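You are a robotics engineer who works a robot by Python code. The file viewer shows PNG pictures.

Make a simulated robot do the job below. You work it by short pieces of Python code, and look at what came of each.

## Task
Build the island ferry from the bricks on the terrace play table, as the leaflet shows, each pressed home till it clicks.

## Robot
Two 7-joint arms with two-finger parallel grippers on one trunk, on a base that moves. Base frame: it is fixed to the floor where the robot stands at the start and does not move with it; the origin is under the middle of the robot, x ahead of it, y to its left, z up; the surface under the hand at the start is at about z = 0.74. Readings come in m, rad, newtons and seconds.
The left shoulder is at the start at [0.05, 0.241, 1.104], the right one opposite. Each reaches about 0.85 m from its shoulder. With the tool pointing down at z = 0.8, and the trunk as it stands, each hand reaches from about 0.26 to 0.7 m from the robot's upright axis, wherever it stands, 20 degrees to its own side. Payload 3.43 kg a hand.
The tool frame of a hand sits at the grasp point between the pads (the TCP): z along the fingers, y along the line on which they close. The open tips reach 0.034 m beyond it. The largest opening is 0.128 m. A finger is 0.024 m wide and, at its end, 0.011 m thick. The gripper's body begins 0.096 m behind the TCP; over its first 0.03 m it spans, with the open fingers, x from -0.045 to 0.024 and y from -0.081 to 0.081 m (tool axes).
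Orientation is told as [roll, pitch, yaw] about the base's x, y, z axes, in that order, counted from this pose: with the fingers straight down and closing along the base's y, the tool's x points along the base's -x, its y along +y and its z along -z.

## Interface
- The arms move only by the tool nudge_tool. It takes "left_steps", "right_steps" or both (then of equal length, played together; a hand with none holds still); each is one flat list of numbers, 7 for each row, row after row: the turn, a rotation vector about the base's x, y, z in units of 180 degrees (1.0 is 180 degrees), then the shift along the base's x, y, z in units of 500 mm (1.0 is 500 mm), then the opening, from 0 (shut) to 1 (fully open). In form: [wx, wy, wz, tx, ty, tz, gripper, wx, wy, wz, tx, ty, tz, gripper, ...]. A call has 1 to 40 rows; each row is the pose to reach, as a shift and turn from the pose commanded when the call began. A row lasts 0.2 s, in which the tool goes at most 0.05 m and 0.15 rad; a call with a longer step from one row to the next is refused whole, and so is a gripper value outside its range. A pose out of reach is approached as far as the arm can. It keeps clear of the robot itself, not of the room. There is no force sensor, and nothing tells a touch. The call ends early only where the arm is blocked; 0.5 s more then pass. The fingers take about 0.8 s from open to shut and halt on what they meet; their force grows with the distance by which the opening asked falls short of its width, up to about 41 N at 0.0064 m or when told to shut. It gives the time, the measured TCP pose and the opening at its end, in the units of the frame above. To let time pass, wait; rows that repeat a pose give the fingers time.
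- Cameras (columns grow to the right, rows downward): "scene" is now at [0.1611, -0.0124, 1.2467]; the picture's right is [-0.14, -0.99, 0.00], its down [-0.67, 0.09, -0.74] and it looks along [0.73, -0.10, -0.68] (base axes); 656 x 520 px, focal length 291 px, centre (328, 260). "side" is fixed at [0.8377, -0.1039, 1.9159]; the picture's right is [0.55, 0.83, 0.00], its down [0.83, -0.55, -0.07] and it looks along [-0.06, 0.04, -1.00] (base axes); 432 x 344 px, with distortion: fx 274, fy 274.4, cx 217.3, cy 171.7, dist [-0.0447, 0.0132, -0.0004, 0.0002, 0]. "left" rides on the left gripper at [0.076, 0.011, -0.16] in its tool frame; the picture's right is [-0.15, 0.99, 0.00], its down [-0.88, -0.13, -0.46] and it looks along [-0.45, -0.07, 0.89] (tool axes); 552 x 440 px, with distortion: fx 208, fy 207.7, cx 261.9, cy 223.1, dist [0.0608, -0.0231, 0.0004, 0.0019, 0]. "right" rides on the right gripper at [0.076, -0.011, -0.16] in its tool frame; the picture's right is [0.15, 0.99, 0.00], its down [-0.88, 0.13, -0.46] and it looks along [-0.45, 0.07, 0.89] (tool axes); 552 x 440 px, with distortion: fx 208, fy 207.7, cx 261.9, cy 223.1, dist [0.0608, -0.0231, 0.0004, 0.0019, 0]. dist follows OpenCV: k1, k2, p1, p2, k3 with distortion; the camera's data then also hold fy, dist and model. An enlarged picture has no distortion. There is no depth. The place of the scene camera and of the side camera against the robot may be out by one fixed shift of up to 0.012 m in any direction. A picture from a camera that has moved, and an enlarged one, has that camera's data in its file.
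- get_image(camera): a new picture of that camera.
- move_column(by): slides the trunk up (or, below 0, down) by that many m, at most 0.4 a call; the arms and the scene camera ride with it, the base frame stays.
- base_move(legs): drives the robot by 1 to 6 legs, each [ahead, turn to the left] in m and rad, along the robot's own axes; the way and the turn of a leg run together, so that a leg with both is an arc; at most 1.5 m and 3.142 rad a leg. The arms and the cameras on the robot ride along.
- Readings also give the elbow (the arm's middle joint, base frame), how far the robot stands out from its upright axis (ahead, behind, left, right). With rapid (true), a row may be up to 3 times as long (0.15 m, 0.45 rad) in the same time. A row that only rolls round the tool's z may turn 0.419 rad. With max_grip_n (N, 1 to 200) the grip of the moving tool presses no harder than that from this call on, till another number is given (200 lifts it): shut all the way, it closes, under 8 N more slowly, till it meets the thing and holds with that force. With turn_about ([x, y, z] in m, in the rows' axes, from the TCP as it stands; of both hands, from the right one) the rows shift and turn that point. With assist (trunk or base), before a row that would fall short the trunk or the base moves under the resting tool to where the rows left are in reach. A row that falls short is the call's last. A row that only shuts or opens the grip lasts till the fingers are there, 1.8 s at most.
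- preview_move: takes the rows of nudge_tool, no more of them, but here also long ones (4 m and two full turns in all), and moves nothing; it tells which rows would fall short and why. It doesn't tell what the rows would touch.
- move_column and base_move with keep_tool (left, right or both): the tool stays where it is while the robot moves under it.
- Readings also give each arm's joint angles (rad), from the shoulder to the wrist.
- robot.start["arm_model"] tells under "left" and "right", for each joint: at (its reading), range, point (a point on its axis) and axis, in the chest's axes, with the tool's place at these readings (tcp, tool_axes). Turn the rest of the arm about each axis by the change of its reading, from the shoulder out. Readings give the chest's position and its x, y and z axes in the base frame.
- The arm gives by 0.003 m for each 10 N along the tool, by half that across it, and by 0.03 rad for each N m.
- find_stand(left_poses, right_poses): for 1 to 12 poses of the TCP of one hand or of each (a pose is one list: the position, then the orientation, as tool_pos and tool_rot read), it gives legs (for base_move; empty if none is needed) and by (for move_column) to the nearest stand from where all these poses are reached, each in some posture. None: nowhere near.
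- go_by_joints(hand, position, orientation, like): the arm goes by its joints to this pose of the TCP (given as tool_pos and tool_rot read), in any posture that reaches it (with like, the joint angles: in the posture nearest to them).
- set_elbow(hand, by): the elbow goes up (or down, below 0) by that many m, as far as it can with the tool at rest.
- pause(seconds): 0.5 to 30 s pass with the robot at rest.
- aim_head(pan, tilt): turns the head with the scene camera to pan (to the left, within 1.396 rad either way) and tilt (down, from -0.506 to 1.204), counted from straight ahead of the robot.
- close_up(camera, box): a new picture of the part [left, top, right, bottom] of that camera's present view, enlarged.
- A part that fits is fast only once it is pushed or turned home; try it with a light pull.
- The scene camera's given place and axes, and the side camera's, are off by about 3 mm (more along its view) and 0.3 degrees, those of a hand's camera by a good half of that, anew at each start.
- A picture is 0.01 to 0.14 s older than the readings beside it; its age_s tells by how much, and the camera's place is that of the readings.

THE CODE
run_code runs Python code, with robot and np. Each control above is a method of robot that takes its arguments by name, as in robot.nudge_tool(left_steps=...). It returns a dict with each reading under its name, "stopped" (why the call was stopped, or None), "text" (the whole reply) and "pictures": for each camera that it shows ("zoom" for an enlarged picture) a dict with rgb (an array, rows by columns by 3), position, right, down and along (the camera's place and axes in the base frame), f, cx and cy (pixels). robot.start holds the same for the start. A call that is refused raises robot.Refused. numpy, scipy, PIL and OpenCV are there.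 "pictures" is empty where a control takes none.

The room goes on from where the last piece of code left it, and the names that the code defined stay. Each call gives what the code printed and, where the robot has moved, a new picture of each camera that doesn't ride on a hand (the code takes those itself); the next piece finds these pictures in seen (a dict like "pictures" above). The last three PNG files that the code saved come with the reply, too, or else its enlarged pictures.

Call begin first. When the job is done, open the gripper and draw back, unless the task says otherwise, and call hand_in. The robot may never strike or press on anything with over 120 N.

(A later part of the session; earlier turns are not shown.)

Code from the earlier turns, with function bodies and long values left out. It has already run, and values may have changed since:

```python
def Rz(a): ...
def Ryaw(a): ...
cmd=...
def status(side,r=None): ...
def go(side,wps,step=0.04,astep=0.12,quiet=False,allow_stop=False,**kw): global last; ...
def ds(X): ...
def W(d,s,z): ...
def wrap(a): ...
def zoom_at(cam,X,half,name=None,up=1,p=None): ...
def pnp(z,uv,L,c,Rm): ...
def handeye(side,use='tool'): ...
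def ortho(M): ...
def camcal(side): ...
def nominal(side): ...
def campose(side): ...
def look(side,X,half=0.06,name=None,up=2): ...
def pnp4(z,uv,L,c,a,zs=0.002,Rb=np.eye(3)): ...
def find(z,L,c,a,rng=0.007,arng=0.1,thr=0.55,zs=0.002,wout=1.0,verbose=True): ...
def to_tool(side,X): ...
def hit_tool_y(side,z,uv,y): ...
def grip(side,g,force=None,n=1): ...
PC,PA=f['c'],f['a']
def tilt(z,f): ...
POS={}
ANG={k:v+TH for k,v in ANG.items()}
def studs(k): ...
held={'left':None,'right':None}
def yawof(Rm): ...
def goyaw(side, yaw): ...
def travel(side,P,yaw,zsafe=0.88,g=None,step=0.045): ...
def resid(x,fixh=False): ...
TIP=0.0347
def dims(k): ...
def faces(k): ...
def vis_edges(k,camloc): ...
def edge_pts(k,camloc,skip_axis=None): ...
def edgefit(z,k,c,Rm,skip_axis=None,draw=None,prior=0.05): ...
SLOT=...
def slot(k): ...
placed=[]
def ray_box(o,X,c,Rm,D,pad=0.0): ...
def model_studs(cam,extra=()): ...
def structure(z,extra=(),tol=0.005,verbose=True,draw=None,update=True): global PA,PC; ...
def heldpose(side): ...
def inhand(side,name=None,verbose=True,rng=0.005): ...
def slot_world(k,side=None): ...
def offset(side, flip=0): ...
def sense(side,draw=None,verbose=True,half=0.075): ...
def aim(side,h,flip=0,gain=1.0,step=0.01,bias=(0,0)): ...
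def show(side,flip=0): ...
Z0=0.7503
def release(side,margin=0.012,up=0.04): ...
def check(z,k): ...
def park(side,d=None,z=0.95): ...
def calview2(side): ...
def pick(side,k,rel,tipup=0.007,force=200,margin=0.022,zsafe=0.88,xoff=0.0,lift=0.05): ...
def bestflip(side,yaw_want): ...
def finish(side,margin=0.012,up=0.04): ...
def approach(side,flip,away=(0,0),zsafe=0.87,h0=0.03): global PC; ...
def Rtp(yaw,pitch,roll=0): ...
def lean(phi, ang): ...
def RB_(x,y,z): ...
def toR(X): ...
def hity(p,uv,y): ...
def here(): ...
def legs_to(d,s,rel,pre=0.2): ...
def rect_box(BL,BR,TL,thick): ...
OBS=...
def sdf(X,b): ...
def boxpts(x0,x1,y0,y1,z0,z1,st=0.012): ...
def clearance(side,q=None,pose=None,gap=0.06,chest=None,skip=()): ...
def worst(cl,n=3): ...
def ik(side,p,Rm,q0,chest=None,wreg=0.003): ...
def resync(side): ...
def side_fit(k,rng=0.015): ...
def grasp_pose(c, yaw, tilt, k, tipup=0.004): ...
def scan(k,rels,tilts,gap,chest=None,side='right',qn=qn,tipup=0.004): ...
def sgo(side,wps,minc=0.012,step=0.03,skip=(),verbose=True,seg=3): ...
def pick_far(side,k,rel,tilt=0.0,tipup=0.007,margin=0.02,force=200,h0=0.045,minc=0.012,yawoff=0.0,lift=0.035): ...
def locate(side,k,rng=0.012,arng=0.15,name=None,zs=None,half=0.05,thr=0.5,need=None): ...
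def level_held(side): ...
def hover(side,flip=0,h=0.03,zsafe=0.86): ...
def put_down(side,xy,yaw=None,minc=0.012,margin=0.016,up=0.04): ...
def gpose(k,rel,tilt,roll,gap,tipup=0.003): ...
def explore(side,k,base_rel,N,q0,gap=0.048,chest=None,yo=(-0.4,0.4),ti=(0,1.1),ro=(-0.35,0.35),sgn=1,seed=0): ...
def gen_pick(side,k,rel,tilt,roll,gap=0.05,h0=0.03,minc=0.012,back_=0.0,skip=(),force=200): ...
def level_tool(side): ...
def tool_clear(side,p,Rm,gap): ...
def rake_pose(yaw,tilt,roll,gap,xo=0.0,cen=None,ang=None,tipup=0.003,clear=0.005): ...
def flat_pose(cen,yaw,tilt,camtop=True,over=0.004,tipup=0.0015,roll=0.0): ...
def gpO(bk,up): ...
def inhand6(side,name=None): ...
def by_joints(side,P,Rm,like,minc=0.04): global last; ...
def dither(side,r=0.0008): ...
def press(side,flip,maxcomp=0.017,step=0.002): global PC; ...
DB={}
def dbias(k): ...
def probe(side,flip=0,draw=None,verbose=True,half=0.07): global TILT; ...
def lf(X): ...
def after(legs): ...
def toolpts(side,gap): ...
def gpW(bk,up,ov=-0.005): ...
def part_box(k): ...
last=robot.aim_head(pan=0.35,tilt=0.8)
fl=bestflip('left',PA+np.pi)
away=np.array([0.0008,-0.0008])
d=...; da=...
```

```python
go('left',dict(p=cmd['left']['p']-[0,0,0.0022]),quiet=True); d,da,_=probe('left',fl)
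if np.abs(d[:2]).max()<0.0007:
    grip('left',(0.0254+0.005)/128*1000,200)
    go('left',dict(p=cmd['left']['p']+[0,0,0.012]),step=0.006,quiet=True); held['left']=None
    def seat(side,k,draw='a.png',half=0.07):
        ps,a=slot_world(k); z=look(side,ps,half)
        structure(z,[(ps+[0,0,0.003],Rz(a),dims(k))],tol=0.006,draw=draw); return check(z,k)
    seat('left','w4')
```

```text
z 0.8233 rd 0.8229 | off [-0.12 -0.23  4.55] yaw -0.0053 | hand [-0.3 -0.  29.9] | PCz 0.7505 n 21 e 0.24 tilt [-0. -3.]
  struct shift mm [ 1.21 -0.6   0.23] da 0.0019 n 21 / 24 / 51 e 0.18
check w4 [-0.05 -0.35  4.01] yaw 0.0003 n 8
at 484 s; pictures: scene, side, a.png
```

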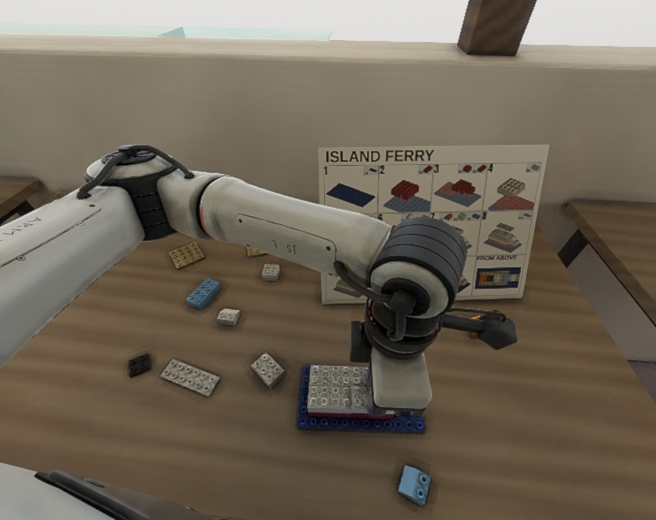

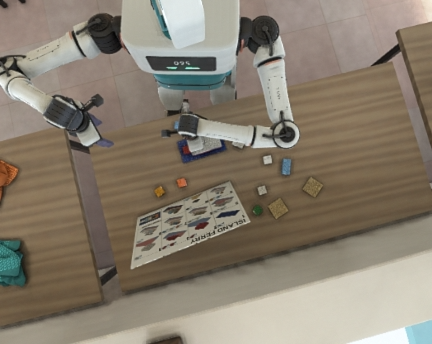

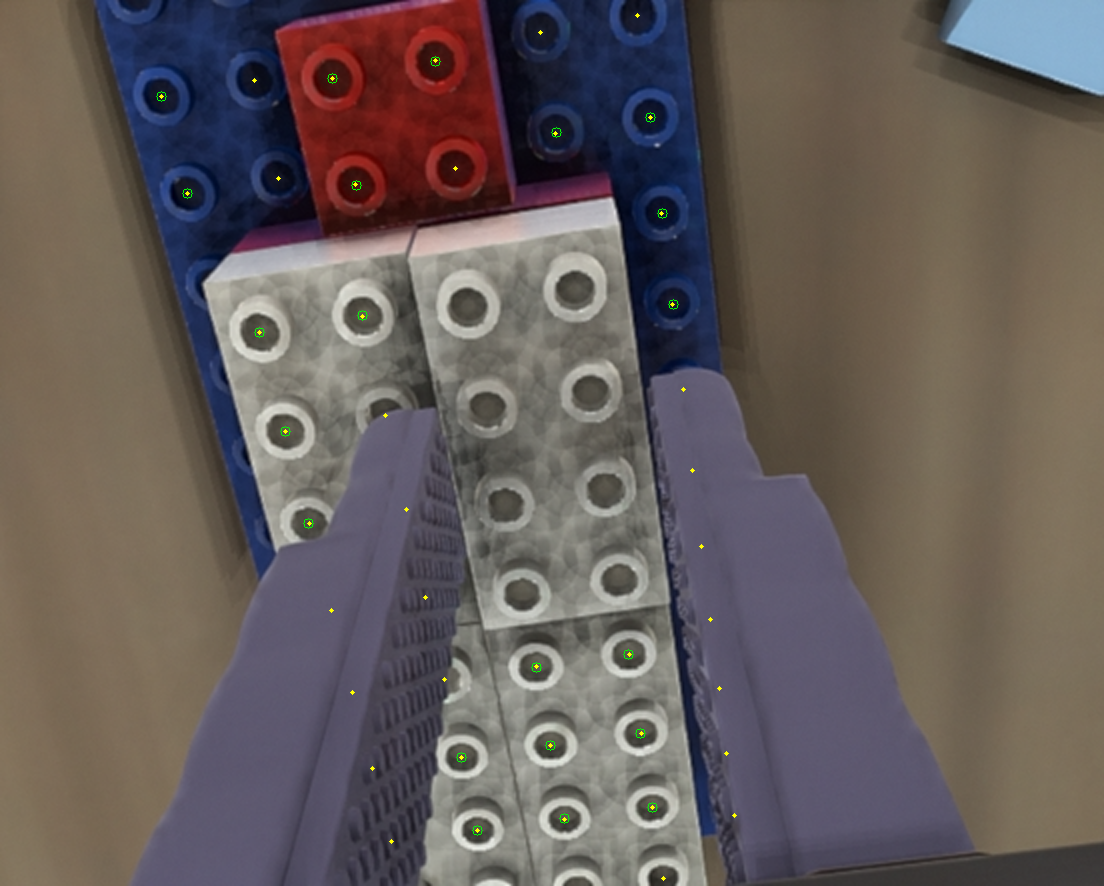

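```python
def tipprobe(side,k,h,draw=None,half=0.07,zs=None):
    ps,a=slot_world(k); z=look(side,ps,half)
    s=structure(z,[(ps+[0,0,h],Rz(a),dims(k))],tol=0.006,draw=draw,verbose=False)
    ps,a=slot_world(k); f=find(z,studs(k),ps+[0,0,h],a,0.003,0.04,zs=0.004,verbose=False,thr=0.45)
    tip=(cmd[side]['p'][2]-TIP)-ps[2]
    if f is None: print('z %.4f PCz %.4f tip %.1f part not seen'%(cmd[side]['p'][2],PC[2],tip*1000)); return None,tip
    d=Rz(PA).T@(f['c']-ps)
    print('z %.4f rd %.4f PCz %.4f n %d | tip over seat %.1f | part'%(cmd[side]['p'][2],last[side+'_tool_pos'][2],PC[2],s['n'],tip*1000),(d*1000).round(2),'n',f['n'])
    return d,tip
def tippress(side,k,off=(0,0),maxcomp=0.016,g=0.0,h=0.0037,step=0.002,yaw=None):
    global PC
    ps,a=slot_world(k); P=ps+Rz(PA)@np.array([off[0],off[1],0])
    Rm=cmd[side]['R'] if yaw is None else Ryaw(yaw)
    go(side,dict(p=P+[0,0,TIP+h+0.008],R=Rm),step=0.02,quiet=True); grip(side,g,200)
    d,tip=tipprobe(side,k,h); ps,a=slot_world(k); P=ps+Rz(PA)@np.array([off[0],off[1],0])
    go(side,dict(p=P+[0,0,TIP+h+0.0005]),step=0.004,quiet=True); d,tip=tipprobe(side,k,h); z0=PC[2]; zc=cmd[side]['p'][2]
    ok=False
    while zc-cmd[side]['p'][2]<maxcomp+h:
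        go(side,dict(p=cmd[side]['p']-[0,0,step]),quiet=True); PC[2]-=0.8*step
        d,tip=tipprobe(side,k,max(0,min(h,tip)),draw='a.png')
        if tip<0.0008 and (d is None or d[2]<0.0015): ok=True; break
        if z0-PC[2]>maxcomp: break
    if ok: go(side,dict(p=cmd[side]['p']-[0,0,0.001]),quiet=True)
    print('comp',round((z0-PC[2])*1000,1),'ok',ok)
    go(side,dict(p=[cmd[side]['p'][0],cmd[side]['p'][1],zc+0.012]),step=0.008,quiet=True); PC[2]=z0
    return ok
ok=tippress('left','w4')
grip('left',0.5); seat('left','w4',draw='b.png')
```

```text
z 0.8355 rd 0.8356 PCz 0.7510 n 23 | tip over seat 11.4 | part [ 0.07 -0.46  4.56] n 2
z 0.8283 rd 0.8278 PCz 0.7506 n 22 | tip over seat 4.5 | part [ 0.12 -0.52  4.74] n 2
z 0.8263 rd 0.8273 PCz 0.7501 n 22 | tip over seat 3.1 | part [ 0.41 -0.33  4.69] n 2
z 0.8243 rd 0.8271 PCz 0.7483 n 22 | tip over seat 2.9 | part [ 0.38 -0.18  4.29] n 2
z 0.8223 rd 0.8268 PCz 0.7466 n 20 | tip over seat 2.6 | part [ 0.25 -0.    3.48] n 2
z 0.8203 rd 0.8265 PCz 0.7446 n 20 | tip over seat 2.5 | part [ 0.21 -0.03  3.27] n 2
z 0.8183 rd 0.8261 PCz 0.7431 n 20 | tip over seat 2.1 | part [ 0.3  -0.04  3.14] n 2
z 0.8163 rd 0.8229 PCz 0.7435 n 23 | tip over seat -0.4 | part [ 0.28 -0.03  0.8 ] n 2
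comp 7.1 ok True
  struct shift mm [ 0.34  0.49 -0.35] da -0.0004 n 34 / 36 / 51 e 0.22
check w4 [ 0.22 -0.09  0.65] yaw -0.0015 n 8
at 491 s; pictures: scene, side, a.png, b.png
```

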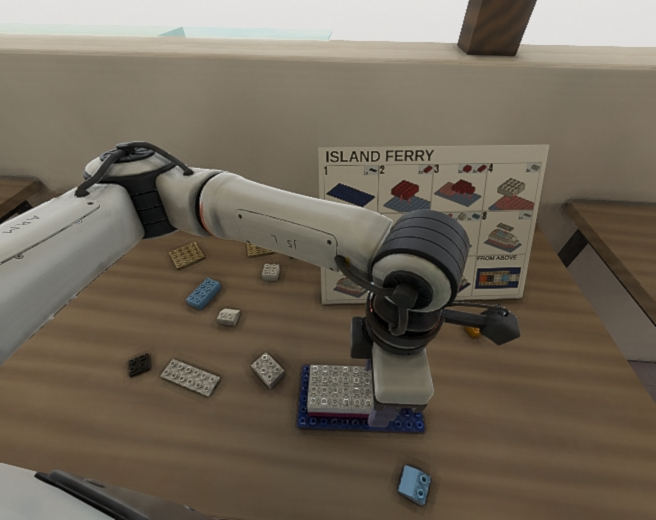

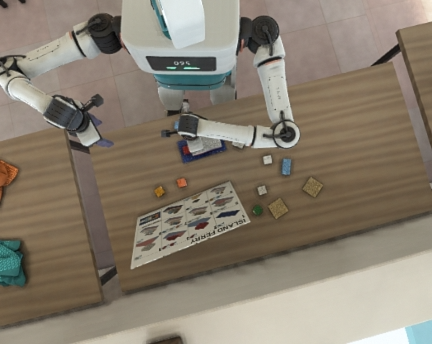

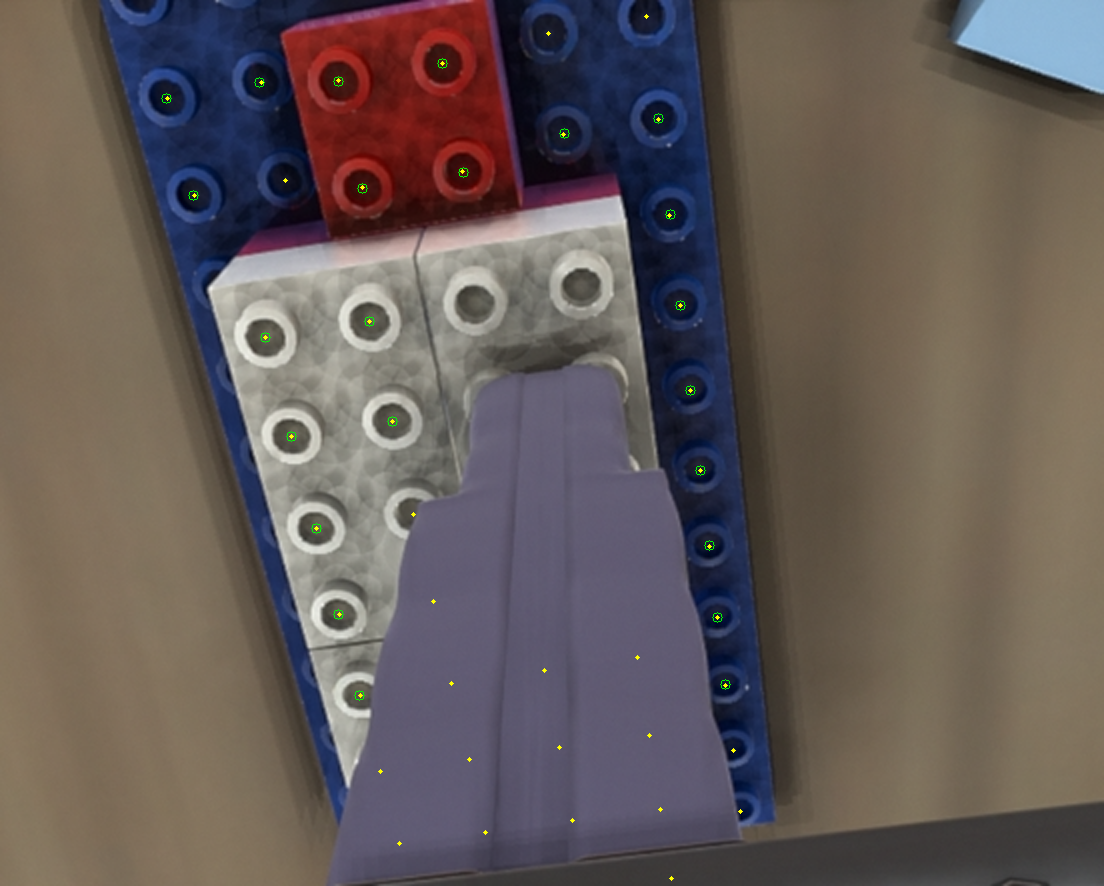

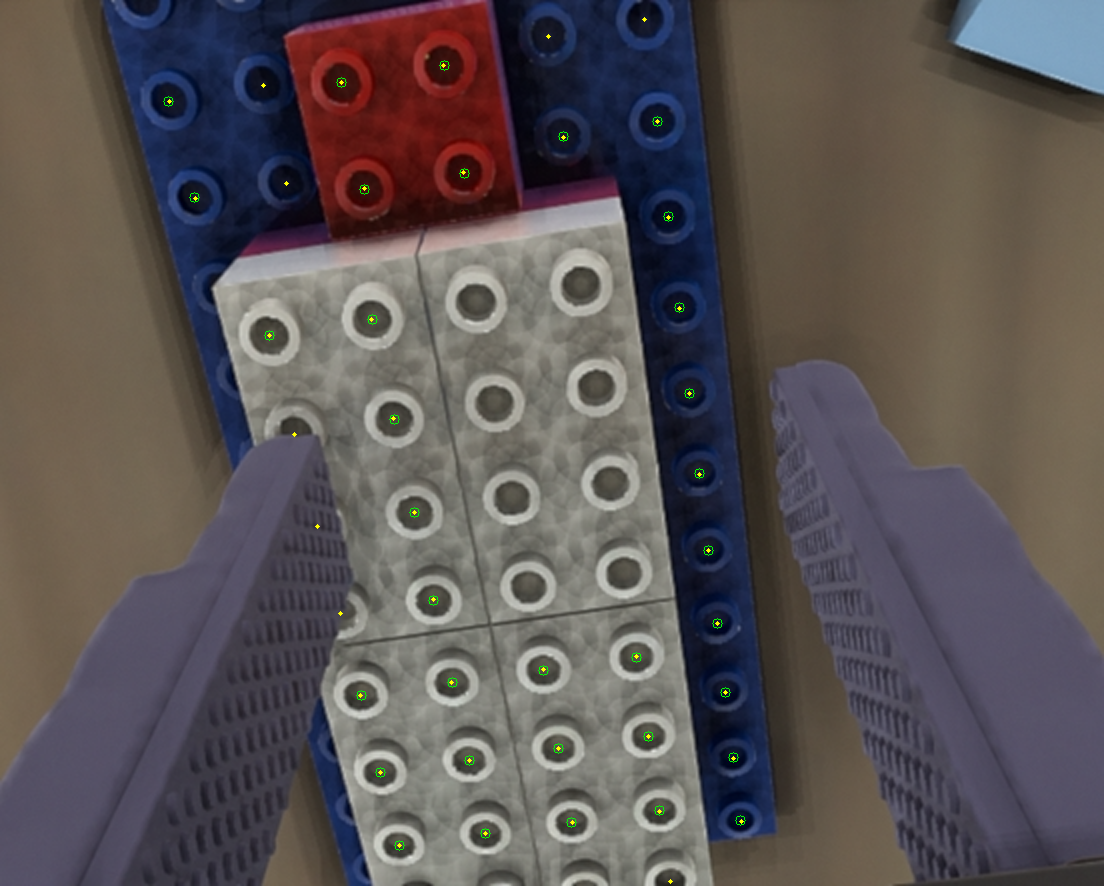

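```python
z=look('left',slot_world('w4')[0],0.08)
for k in ['w3','w4','w2','w1','red22']: check(z,k)
placed.append('w4')
print(POS['w23'],ANG['w23'],PA+np.pi, [wrap(ANG['w23']+r) for r in (0,np.pi)])
```

```text
check w3 [ 0.03 -0.05  0.15] yaw -0.0009 n 5
check w4 [ 0.27 -0.09  0.72] yaw -0.0015 n 8
check w2 [-0.15  0.07 -0.25] yaw -0.0001 n 8
check w1 [-0.07  0.01 -0.06] yaw 0.0002 n 8
check red22 [ 0.15 -0.21  1.64] yaw 0.0029 n 4
[0.722  0.0843 0.7635] 0.5798033369828973 1.290581893177119 [np.float64(0.5798033369828972), np.float64(-2.5617893166068963)]
at 491 s; pictures: 1168_zoom.png
```

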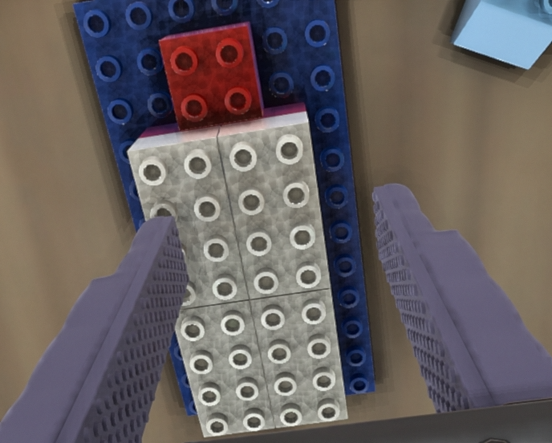

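```python
PC[2]=Z0
pick('left','w23',0.0,zsafe=0.89)
zoom_at('scene',PC+[0,0,0.02],0.075,'b.png',2)
```

```text
left t 493.8 pos [0.7221 0.0845 0.8288] rpy [ 0.001 -0.003  0.581] err mm [0.1 0.2 0.3] mrad [ 2. -2.  1.] gap 0.0542 q [ 1.27  0.98 -1.43  2.33 -1.77  1.61 -0.61] stop None
  found [0.7222 0.0814 0.7627] ds [0.6544 0.3163] a 0.5746 n 6 / 6 rms px 0.09 minsc 0.86
  found [0.7236 0.0821 0.7632] ds [0.6555 0.3174] a 0.5796 n 6 / 6 rms px 0.07 minsc 0.83
  found [0.7231 0.0818 0.7633] ds [0.6551 0.3169] a 0.5767 n 6 / 6 rms px 0.1 minsc 0.82
  in hand mm [ 0.9   0.14 17.43] ring [ 0.68  0.05 18.26] a -0.0041 -0.0024 n 6 tilt(tool x,y) [0.002 0.002] fit 0.31 0.75
gap 0.0306
left t 497.4 pos [0.7228 0.0798 0.8317] rpy [-0.001 -0.002  0.581] err mm [-0.8 -2.3  0. ] mrad [ 0. -2.  1.] gap 0.0306 q [ 1.26  0.96 -1.41  2.33 -1.76  1.62 -0.61] stop None
  in hand mm [ 0.11  0.01 17.57] ring [ 0.38 -0.02 17.36] a 0.006 0.0069 n 6 tilt(tool x,y) [ 0.001 -0.002] fit 0.36 0.62
at 497 s; pictures: scene, side, c.png, b.png
```

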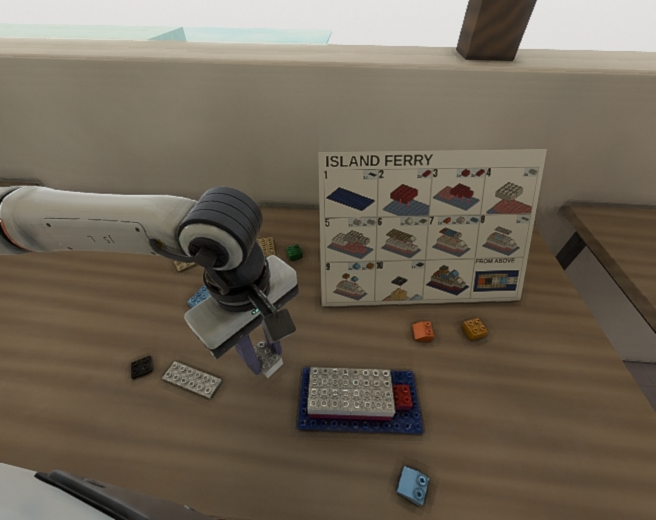

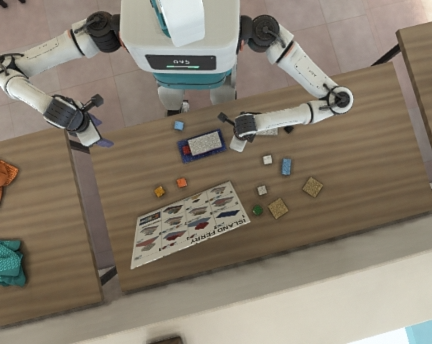

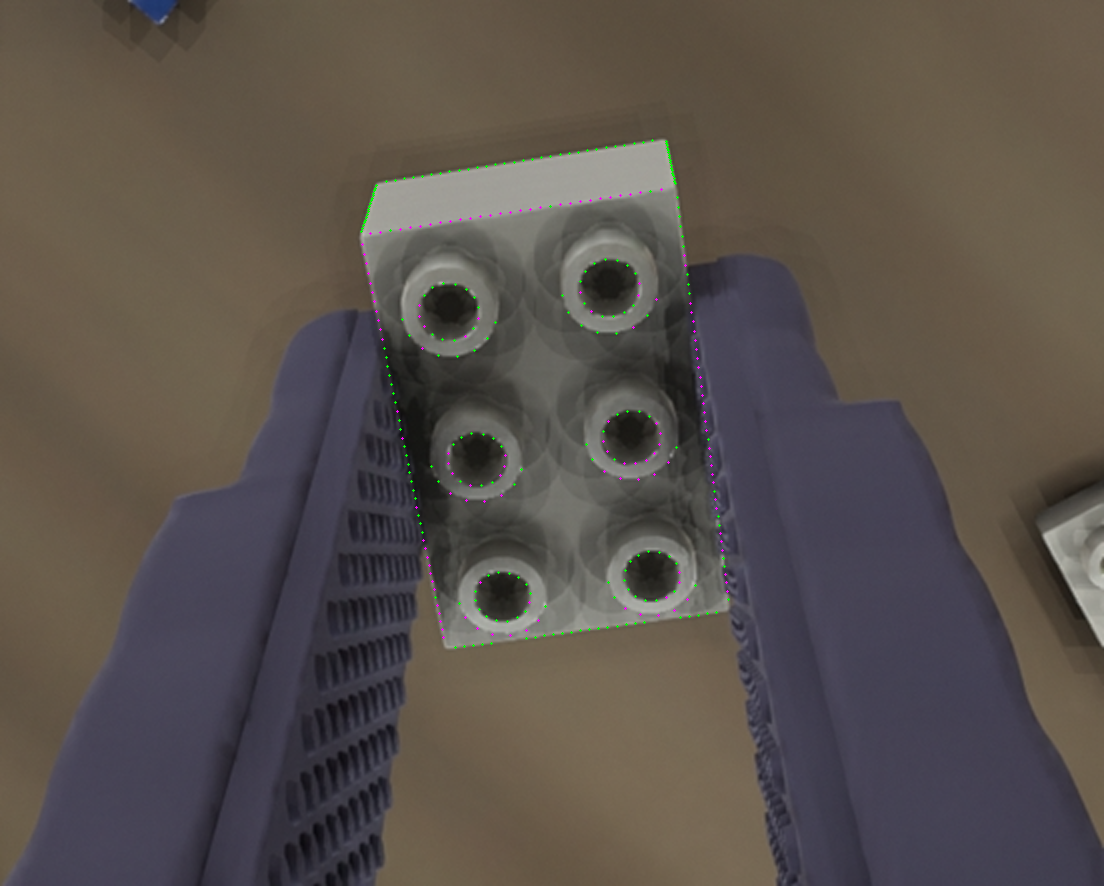

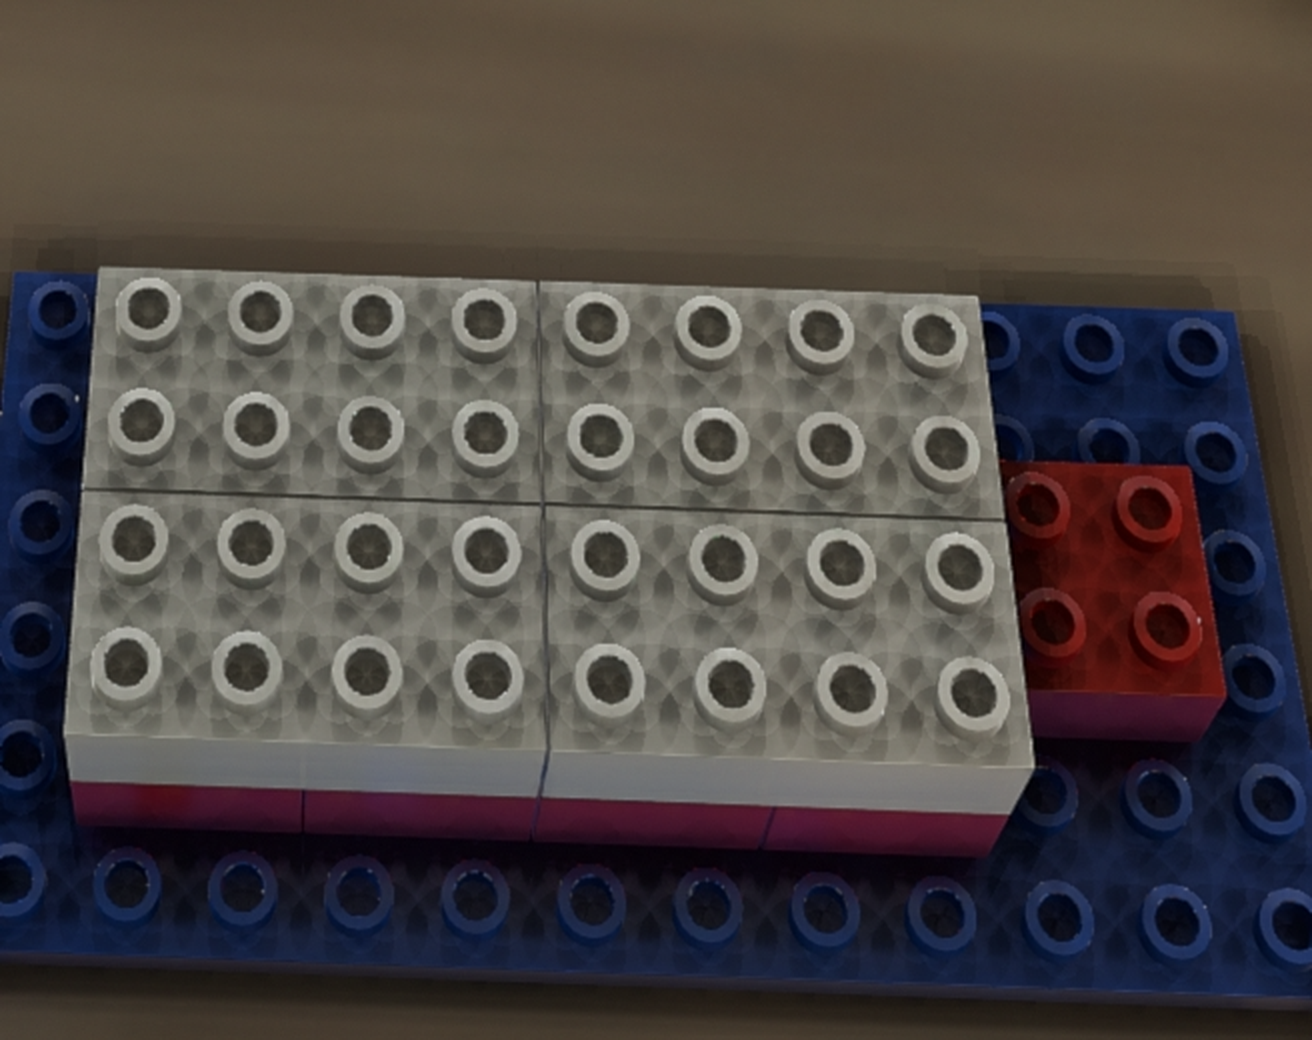

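```python
DB['w23']=0.0002
level_held('left'); fl=bestflip('left',PA+np.pi)
approach('left',fl,away=(0.8,0),zsafe=0.88)
```

```text
left t 499.8 pos [ 0.6252 -0.1252  0.8325] rpy [ 0.002 -0.003  1.283] err mm [-1.   0.6 -3.8] mrad [ 3.  1. -2.] gap 0.0305 q [ 1.34  0.17 -1.49  1.79 -1.78  1.66  0.35] stop None
z 0.8363 rd 0.8325 | off [-0.4   0.53 26.64] yaw 0.0005 | hand [ 0.3 -0.  17.6] | PCz 0.7536 n 16 e 0.10 tilt [ 2. -0.]
z 0.8366 rd 0.8335 | off [ 0.71 -0.74 27.96] yaw -0.0010 | hand [ 0.4 -0.  17.5] | PCz 0.7528 n 16 e 0.12 tilt [ 2. -0.]
z 0.8347 rd 0.8327 | off [ 0.71  0.35 26.63] yaw -0.0011 | hand [ 0.4 -0.1 17.6] | PCz 0.7521 n 16 e 0.09 tilt [ 1. -1.]
z 0.8170 rd 0.8155 | off [0.91 0.12 8.96] yaw -0.0023 | hand [ 0.4 -0.1 17.6] | PCz 0.7521 n 15 e 0.10 tilt [ 1. -2.]
z 0.8149 rd 0.8137 | off [ 0.91 -0.89  7.45] yaw -0.0027 | hand [ 0.4 -0.1 17.5] | PCz 0.7515 n 14 e 0.15 tilt [-1. -1.]
z 0.8136 rd 0.8128 | off [ 0.79 -0.87  6.1 ] yaw 0.0054 | hand [ 0.4 -0.1 17.6] | PCz 0.7516 n 14 e 0.11 tilt [ 1. -2.]
z 0.8137 rd 0.8126 | off [-0.08  0.66  6.87] yaw 0.0056 | hand [ 0.4 -0.  17.6] | PCz 0.7509 n 15 e 0.12 tilt [ 0. -2.]
z 0.8131 rd 0.8123 | off [0.09 0.61 6.45] yaw -0.0041 | hand [ 0.3 -0.  17.6] | PCz 0.7506 n 15 e 0.10 tilt [-1. -0.]
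at 504 s; pictures: scene, side, a.png
```

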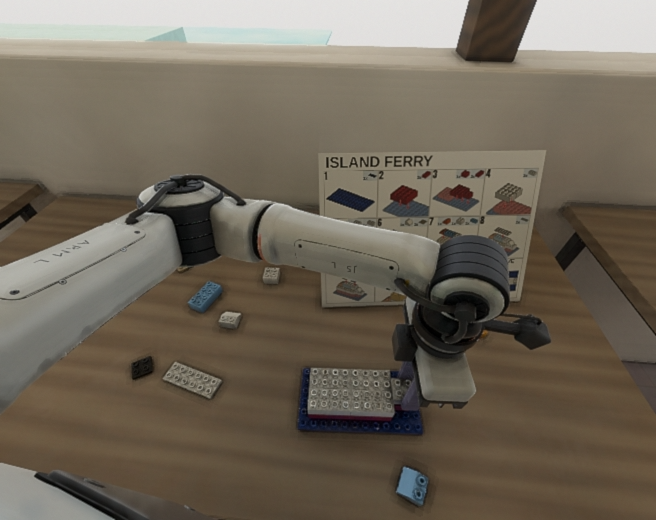

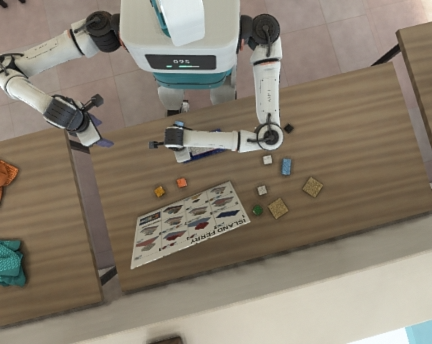

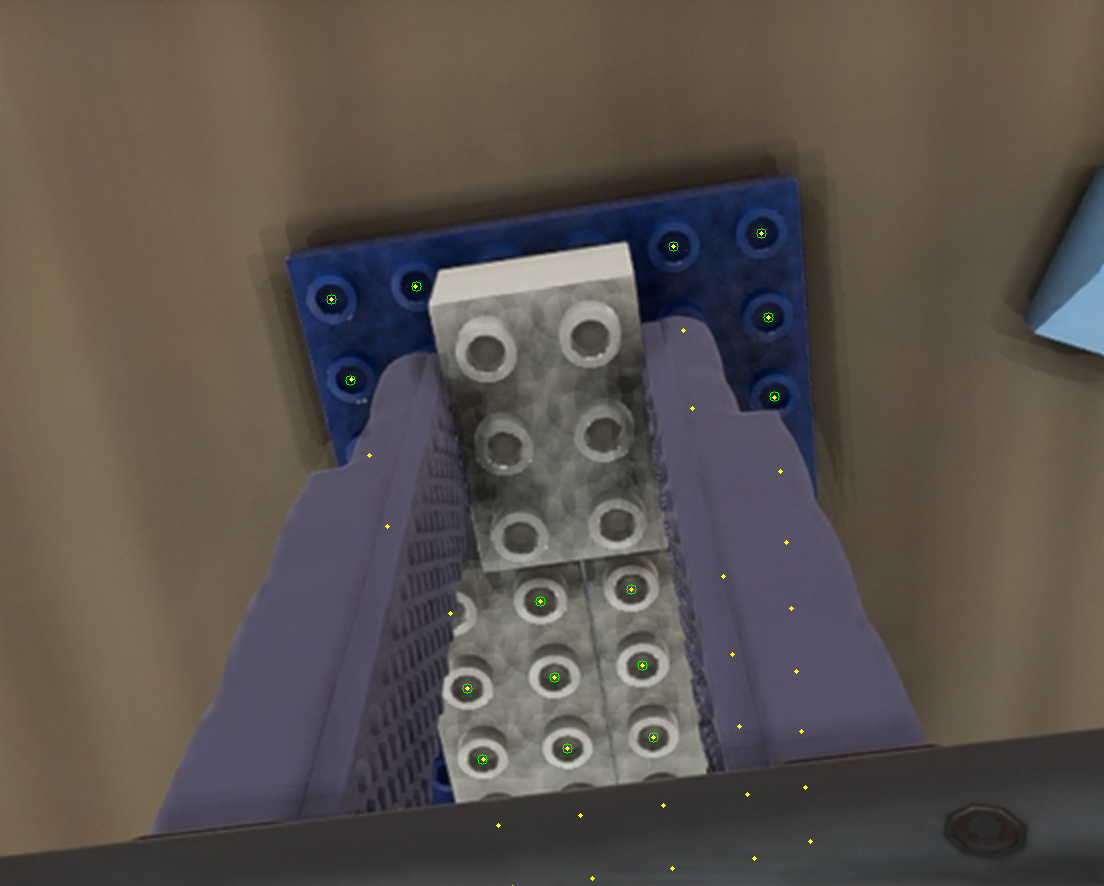

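```python
ck=press('left',fl,maxcomp=0.012)
```

```text
z 0.8098 rd 0.8100 | off [ 0.09 -0.05  4.22] yaw -0.0050 | hand [ 0.4 -0.  17.4] | PCz 0.7498 n 14 e 0.11 tilt [ 1. -0.]
z 0.8078 rd 0.8096 | off [ 0.06 -0.02  3.78] yaw -0.0036 | hand [ 0.3 -0.1 17.6] | PCz 0.7481 n 14 e 0.11 tilt [ 1. -0.]
z 0.8058 rd 0.8090 | off [0.15 0.02 3.27] yaw -0.0036 | hand [ 0.4 -0.  17.5] | PCz 0.7466 n 14 e 0.13 tilt [ 0. -1.]
z 0.8038 rd 0.8069 | off [0.18 0.01 0.64] yaw -0.0039 | hand [ 0.4 -0.1 17.5] | PCz 0.7473 n 14 e 0.10 tilt [1. 0.]
z 0.8066 rd 0.8069 | off [0.16 0.   0.64] yaw -0.0034 | hand [ 0.4 -0.1 17.5] | PCz 0.7501 n 14 e 0.10 tilt [1. 0.]
clicked True comp mm 3.3
at 507 s; pictures: scene, side, a.png
```

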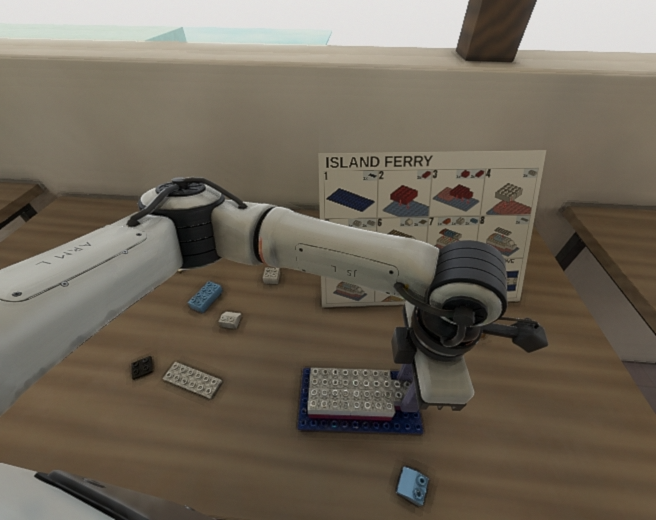

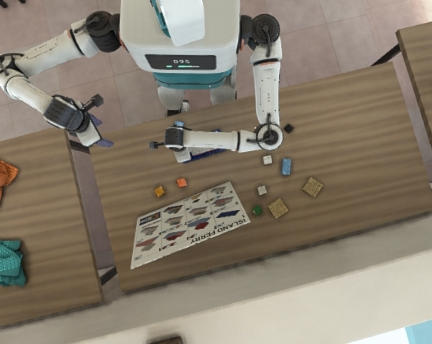

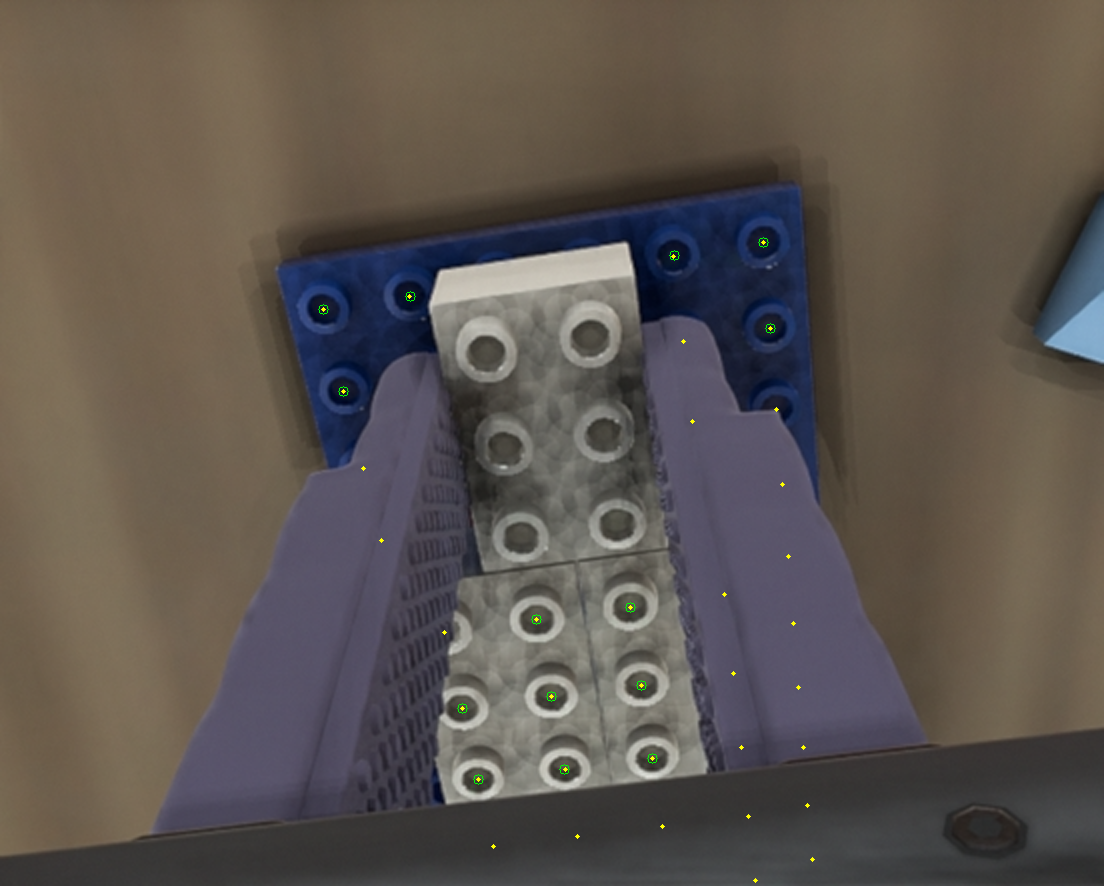

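```python
def firm(side,flip,dz=0.008):
    global PC
    go(side,dict(p=cmd[side]['p']-[0,0,dz]),step=0.004,quiet=True); PC[2]-=dz*0.95; probe(side,flip)
    go(side,dict(p=cmd[side]['p']+[0,0,dz]),step=0.005,quiet=True); PC[2]+=dz*0.95; probe(side,flip)
firm('left',fl,0.008)
finish('left')
print(POS['tan2'],ANG['tan2'],POS['tan1'],ANG['tan1'])
for k in POS: print(k, ds(POS[k]).round(3), round(ANG[k],3))
```

```text
z 0.7986 rd 0.8068 | off [ 0.16 -0.    0.58] yaw -0.0034 | hand [ 0.4 -0.1 17.5] | PCz 0.7421 n 14 e 0.10 tilt [1. 1.]
z 0.8066 rd 0.8069 | off [0.16 0.   0.62] yaw -0.0034 | hand [ 0.4 -0.1 17.5] | PCz 0.7501 n 14 e 0.10 tilt [1. 1.]
  struct shift mm [-0.81  0.94  0.75] da -0.001 n 23 / 23 / 54 e 0.12
check w23 [0.06 0.01 0.37] yaw -0.0022 n 6
[1.0482 0.0695 0.7507] -0.010321304767969141 [1.0562 0.2443 0.7507] 0.3907991100789484
redA [0.566 0.333 0.763] -0.157
redB [0.553 0.005 0.763] -0.059
redC [ 0.823 -0.26   0.764] -0.323
redD [ 1.032 -0.253  0.764] 0.907
red22 [ 0.749 -0.068  0.763] -0.116
w1 [ 0.683 -0.015  0.763] -1.846
w2 [ 0.733 -0.16   0.762] 0.242
w3 [0.769 0.334 0.764] -0.232
w4 [0.771 0.582 0.764] 0.379
w23 [0.655 0.317 0.763] 0.577
tan1 [0.915 0.581 0.751] 0.391
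tan2 [0.966 0.413 0.751] -0.01
wslope [0.755 0.421 0.764] -0.396
oslope [0.76  0.042 0.762] 1.283
lbslope [0.518 0.088 0.764] 0.837
lb24 [0.803 0.491 0.764] -0.683
w22 [0.875 0.362 0.764] -0.29
wplate [0.632 0.45  0.751] 0.982
yellow [ 0.774 -0.059  0.763] -1.546
black [0.644 0.548 0.751] 0.215
green [0.95  0.319 0.764] 0.112
at 510 s; pictures: scene, side, a.png
```

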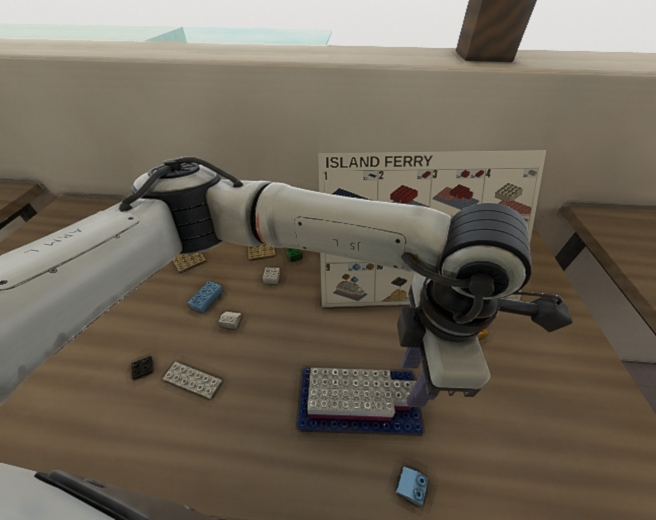

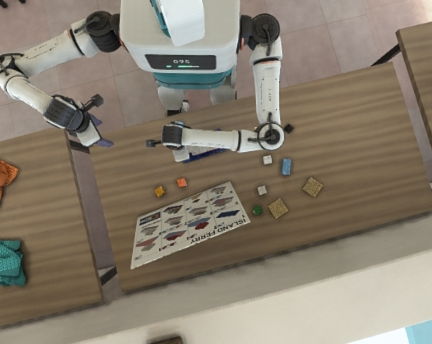

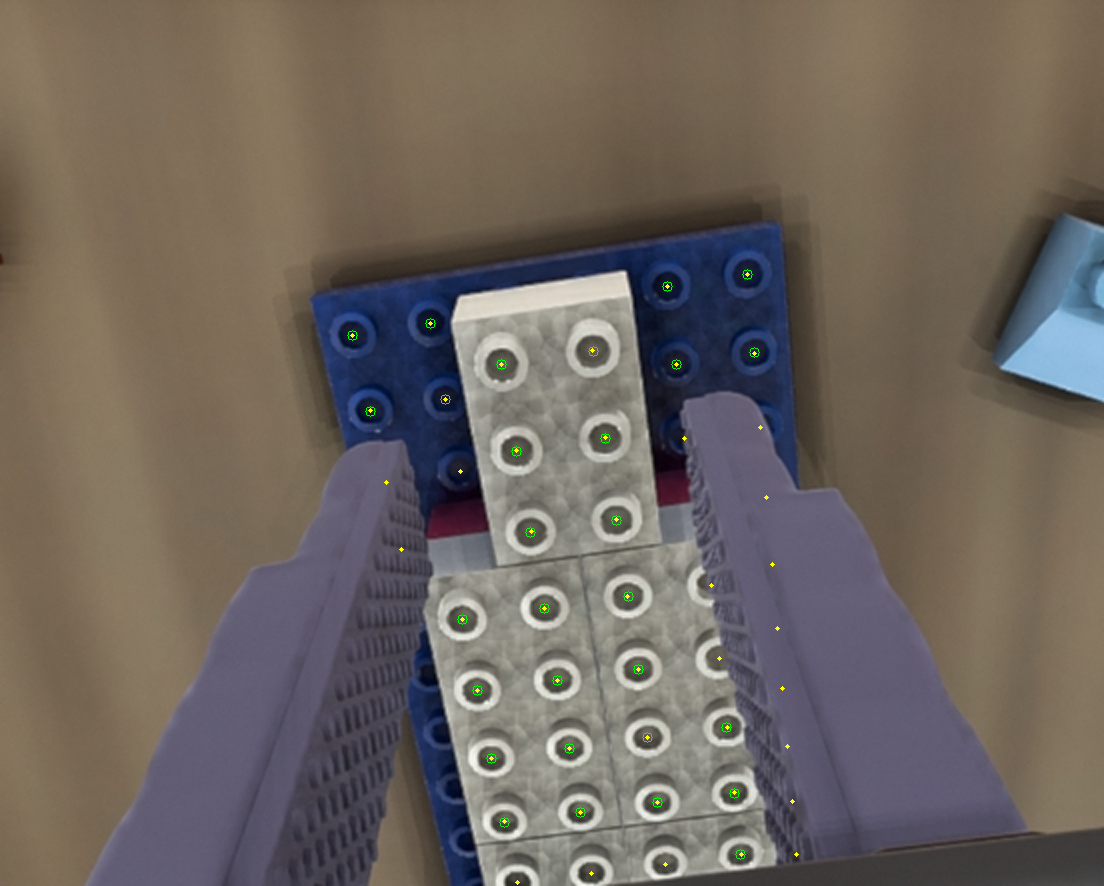

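```python
PC[2]=Z0
print(OBS)
c=cmd['left']
sgo('left',[dict(p=[c['p'][0],c['p'][1],0.88]),dict(p=W(0.72,0.45,0.88),R=Ryaw(0.7)),dict(p=POS['tan1']+[0,0,0.085],R=Ryaw(ANG['tan1']),g=0.67)],step=0.045,seg=5)
z,f=locate('left','tan1',name='a.png',half=0.08)
```

```text
{'leaflet': (array([ 0.8728, -0.2607,  0.8715]), array([[-0.21  ,  0.4812,  0.8511],
       [-0.9777, -0.1034, -0.1828],
       [ 0.    ,  0.8705, -0.4921]]), array([0.2102, 0.1534, 0.004 ])), 'wall': (array([ 1.1887, -0.4178,  0.55  ]), array([[ 0.9434,  0.3316,  0.    ],
       [-0.3316,  0.9434,  0.    ],
       [ 0.    ,  0.    ,  1.    ]]), array([0.1 , 2.  , 0.55])), 'post': (array([ 1.1262, -0.5654,  1.5   ]), array([[ 0.9434,  0.3316,  0.    ],
       [-0.3316,  0.9434,  0.    ],
       [ 0.    ,  0.    ,  1.    ]]), array([0.06, 0.08, 0.5 ])), 'table': (array([0.8888, 0.101 , 0.72  ]), array([[ 0.9434,  0.3316,  0.    ],
       [-0.3316,  0.9434,  0.    ],
       [ 0.    ,  0.    ,  1.    ]]), array([0.345, 0.72 , 0.02 ])), 'table2': (array([ 0.442 , -1.2153,  0.72  ]), array([[ 0.9434,  0.3316,  0.    ],
       [-0.3316,  0.9434,  0.    ],
       [ 0.    ,  0.    ,  1.    ]]), array([0.44, 0.6 , 0.03])), 'foot': (array([ 0.8884, -0.2641,  0.742 ]), array([[ 0.21  ,  0.9777, -0.    ],
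       [ 0.9777, -0.21  , -0.    ],
       [ 0.    ,  0.    , -1.    ]]), array([0.2102, 0.095 , 0.003 ])), 'green': (array([ 1.0019, -0.0135,  0.752 ]), array([[1., 0., 0.],
       [0., 1., 0.],
       [0., 0., 1.]]), array([0.022, 0.022, 0.012])), 'rib00': (array([ 0.8587, -0.3857,  0.7505]), array([[ 0.21  ,  0.9777, -0.    ],
       [ 0.9777, -0.21  , -0.    ],
       [ 0.    ,  0.    , -1.    ]]), array([0.004 , 0.0915, 0.0105])), 'rib01': (array([ 0.8614, -0.3863,  0.7715]), array([[ 0.21  ,  0.9777, -0.    ],
       [ 0.9777, -0.21  , -0.    ],
       [ 0.    ,  0.    , -1.    ]]), array([0.004 , 0.0825, 0.0105])), 'rib02': (array([ 0.8641, -0.3869,  0.7925]), array([[ 0.21  ,  0.9777, -0.    ],
       [ 0.9777, -0.21  , -0.    ],
       [ 0.    ,  0.    , -1.    ]]), array([0.004 , 0.0734, 0.0105])), 'rib03': (array([ 0.8667, -0.3874,  0.8135]), array([[ 0.21  ,  0.9777, -0.    ],
       [ 0.9777, -0.21  , -0.    ],
       [ 0.    ,  0.    , -1.    ]]), array([0.004 , 0.0644, 0.0105])), 'rib04': (array([ 0.8694, -0.388 ,  0.8345]), array([[ 0.21  ,  0.9777, -0.    ],
       [ 0.9777, -0.21  , -0.    ],
       [ 0.    ,  0.    , -1.    ]]), array([0.004 , 0.0554, 0.0105])), 'rib05': (array([ 0.8721, -0.3886,  0.8555]), array([[ 0.21  ,  0.9777, -0.    ],
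       [ 0.9777, -0.21  , -0.    ],
       [ 0.    ,  0.    , -1.    ]]), array([0.004 , 0.0463, 0.0105])), 'rib06': (array([ 0.8747, -0.3892,  0.8765]), array([[ 0.21  ,  0.9777, -0.    ],
       [ 0.9777, -0.21  , -0.    ],
       [ 0.    ,  0.    , -1.    ]]), array([0.004 , 0.0373, 0.0105])), 'rib07': (array([ 0.8774, -0.3897,  0.8975]), array([[ 0.21  ,  0.9777, -0.    ],
       [ 0.9777, -0.21  , -0.    ],
       [ 0.    ,  0.    , -1.    ]]), array([0.004 , 0.0283, 0.0105])), 'rib08': (array([ 0.8801, -0.3903,  0.9185]), array([[ 0.21  ,  0.9777, -0.    ],
       [ 0.9777, -0.21  , -0.    ],
       [ 0.    ,  0.    , -1.    ]]), array([0.004 , 0.0193, 0.0105])), 'rib09': (array([ 0.8828, -0.3909,  0.9395]), array([[ 0.21  ,  0.9777, -0.    ],
       [ 0.9777, -0.21  , -0.    ],
       [ 0.    ,  0.    , -1.    ]]), array([0.004 , 0.0102, 0.0105])), 'rib10': (array([ 0.9121, -0.1374,  0.7505]), array([[ 0.21  ,  0.9777, -0.    ],
       [ 0.9777, -0.21  , -0.    ],
       [ 0.    ,  0.    , -1.    ]]), array([0.004 , 0.0915, 0.0105])), 'rib11': (array([ 0.9147, -0.138 ,  0.7715]), array([[ 0.21  ,  0.9777, -0.    ],
       [ 0.9777, -0.21  , -0.    ],
       [ 0.    ,  0.    , -1.    ]]), array([0.004 , 0.0825, 0.0105])), 'rib12': (array([ 0.9174, -0.1385,  0.7925]), array([[ 0.21  ,  0.9777, -0.    ],
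       [ 0.9777, -0.21  , -0.    ],
       [ 0.    ,  0.    , -1.    ]]), array([0.004 , 0.0734, 0.0105])), 'rib13': (array([ 0.9201, -0.1391,  0.8135]), array([[ 0.21  ,  0.9777, -0.    ],
       [ 0.9777, -0.21  , -0.    ],
       [ 0.    ,  0.    , -1.    ]]), array([0.004 , 0.0644, 0.0105])), 'rib14': (array([ 0.9228, -0.1397,  0.8345]), array([[ 0.21  ,  0.9777, -0.    ],
       [ 0.9777, -0.21  , -0.    ],
       [ 0.    ,  0.    , -1.    ]]), array([0.004 , 0.0554, 0.0105])), 'rib15': (array([ 0.9254, -0.1403,  0.8555]), array([[ 0.21  ,  0.9777, -0.    ],
       [ 0.9777, -0.21  , -0.    ],
       [ 0.    ,  0.    , -1.    ]]), array([0.004 , 0.0463, 0.0105])), 'rib16': (array([ 0.9281, -0.1408,  0.8765]), array([[ 0.21  ,  0.9777, -0.    ],
       [ 0.9777, -0.21  , -0.    ],
       [ 0.    ,  0.    , -1.    ]]), array([0.004 , 0.0373, 0.0105])), 'rib17': (array([ 0.9308, -0.1414,  0.8975]), array([[ 0.21  ,  0.9777, -0.    ],
       [ 0.9777, -0.21  , -0.    ],
       [ 0.    ,  0.    , -1.    ]]), array([0.004 , 0.0283, 0.0105])), 'rib18': (array([ 0.9334, -0.142 ,  0.9185]), array([[ 0.21  ,  0.9777, -0.    ],
       [ 0.9777, -0.21  , -0.    ],
       [ 0.    ,  0.    , -1.    ]]), array([0.004 , 0.0193, 0.0105])), 'rib19': (array([ 0.9361, -0.1425,  0.9395]), array([[ 0.21  ,  0.9777, -0.    ],
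       [ 0.9777, -0.21  , -0.    ],
       [ 0.    ,  0.    , -1.    ]]), array([0.004 , 0.0102, 0.0105]))}
left t 514.9 pos [1.0524 0.2466 0.8345] rpy [ 0.001 -0.007  0.393] err mm [-3.8  2.3 -1.2] mrad [ 4. -6.  2.] gap 0.0863 q [ 1.35  1.13 -1.38  1.17 -1.66  1.52 -2.1 ] stop None
   least clearance (0.138, 'leaflet/finger') elbow [0.621 0.65  1.084] chest z 1.1138
  found [1.0571 0.2364 0.7515] ds [0.9189 0.5736] a 0.3836 n 16 / 16 rms px 0.08 minsc 0.86
at 515 s; pictures: scene, side, a.png
```

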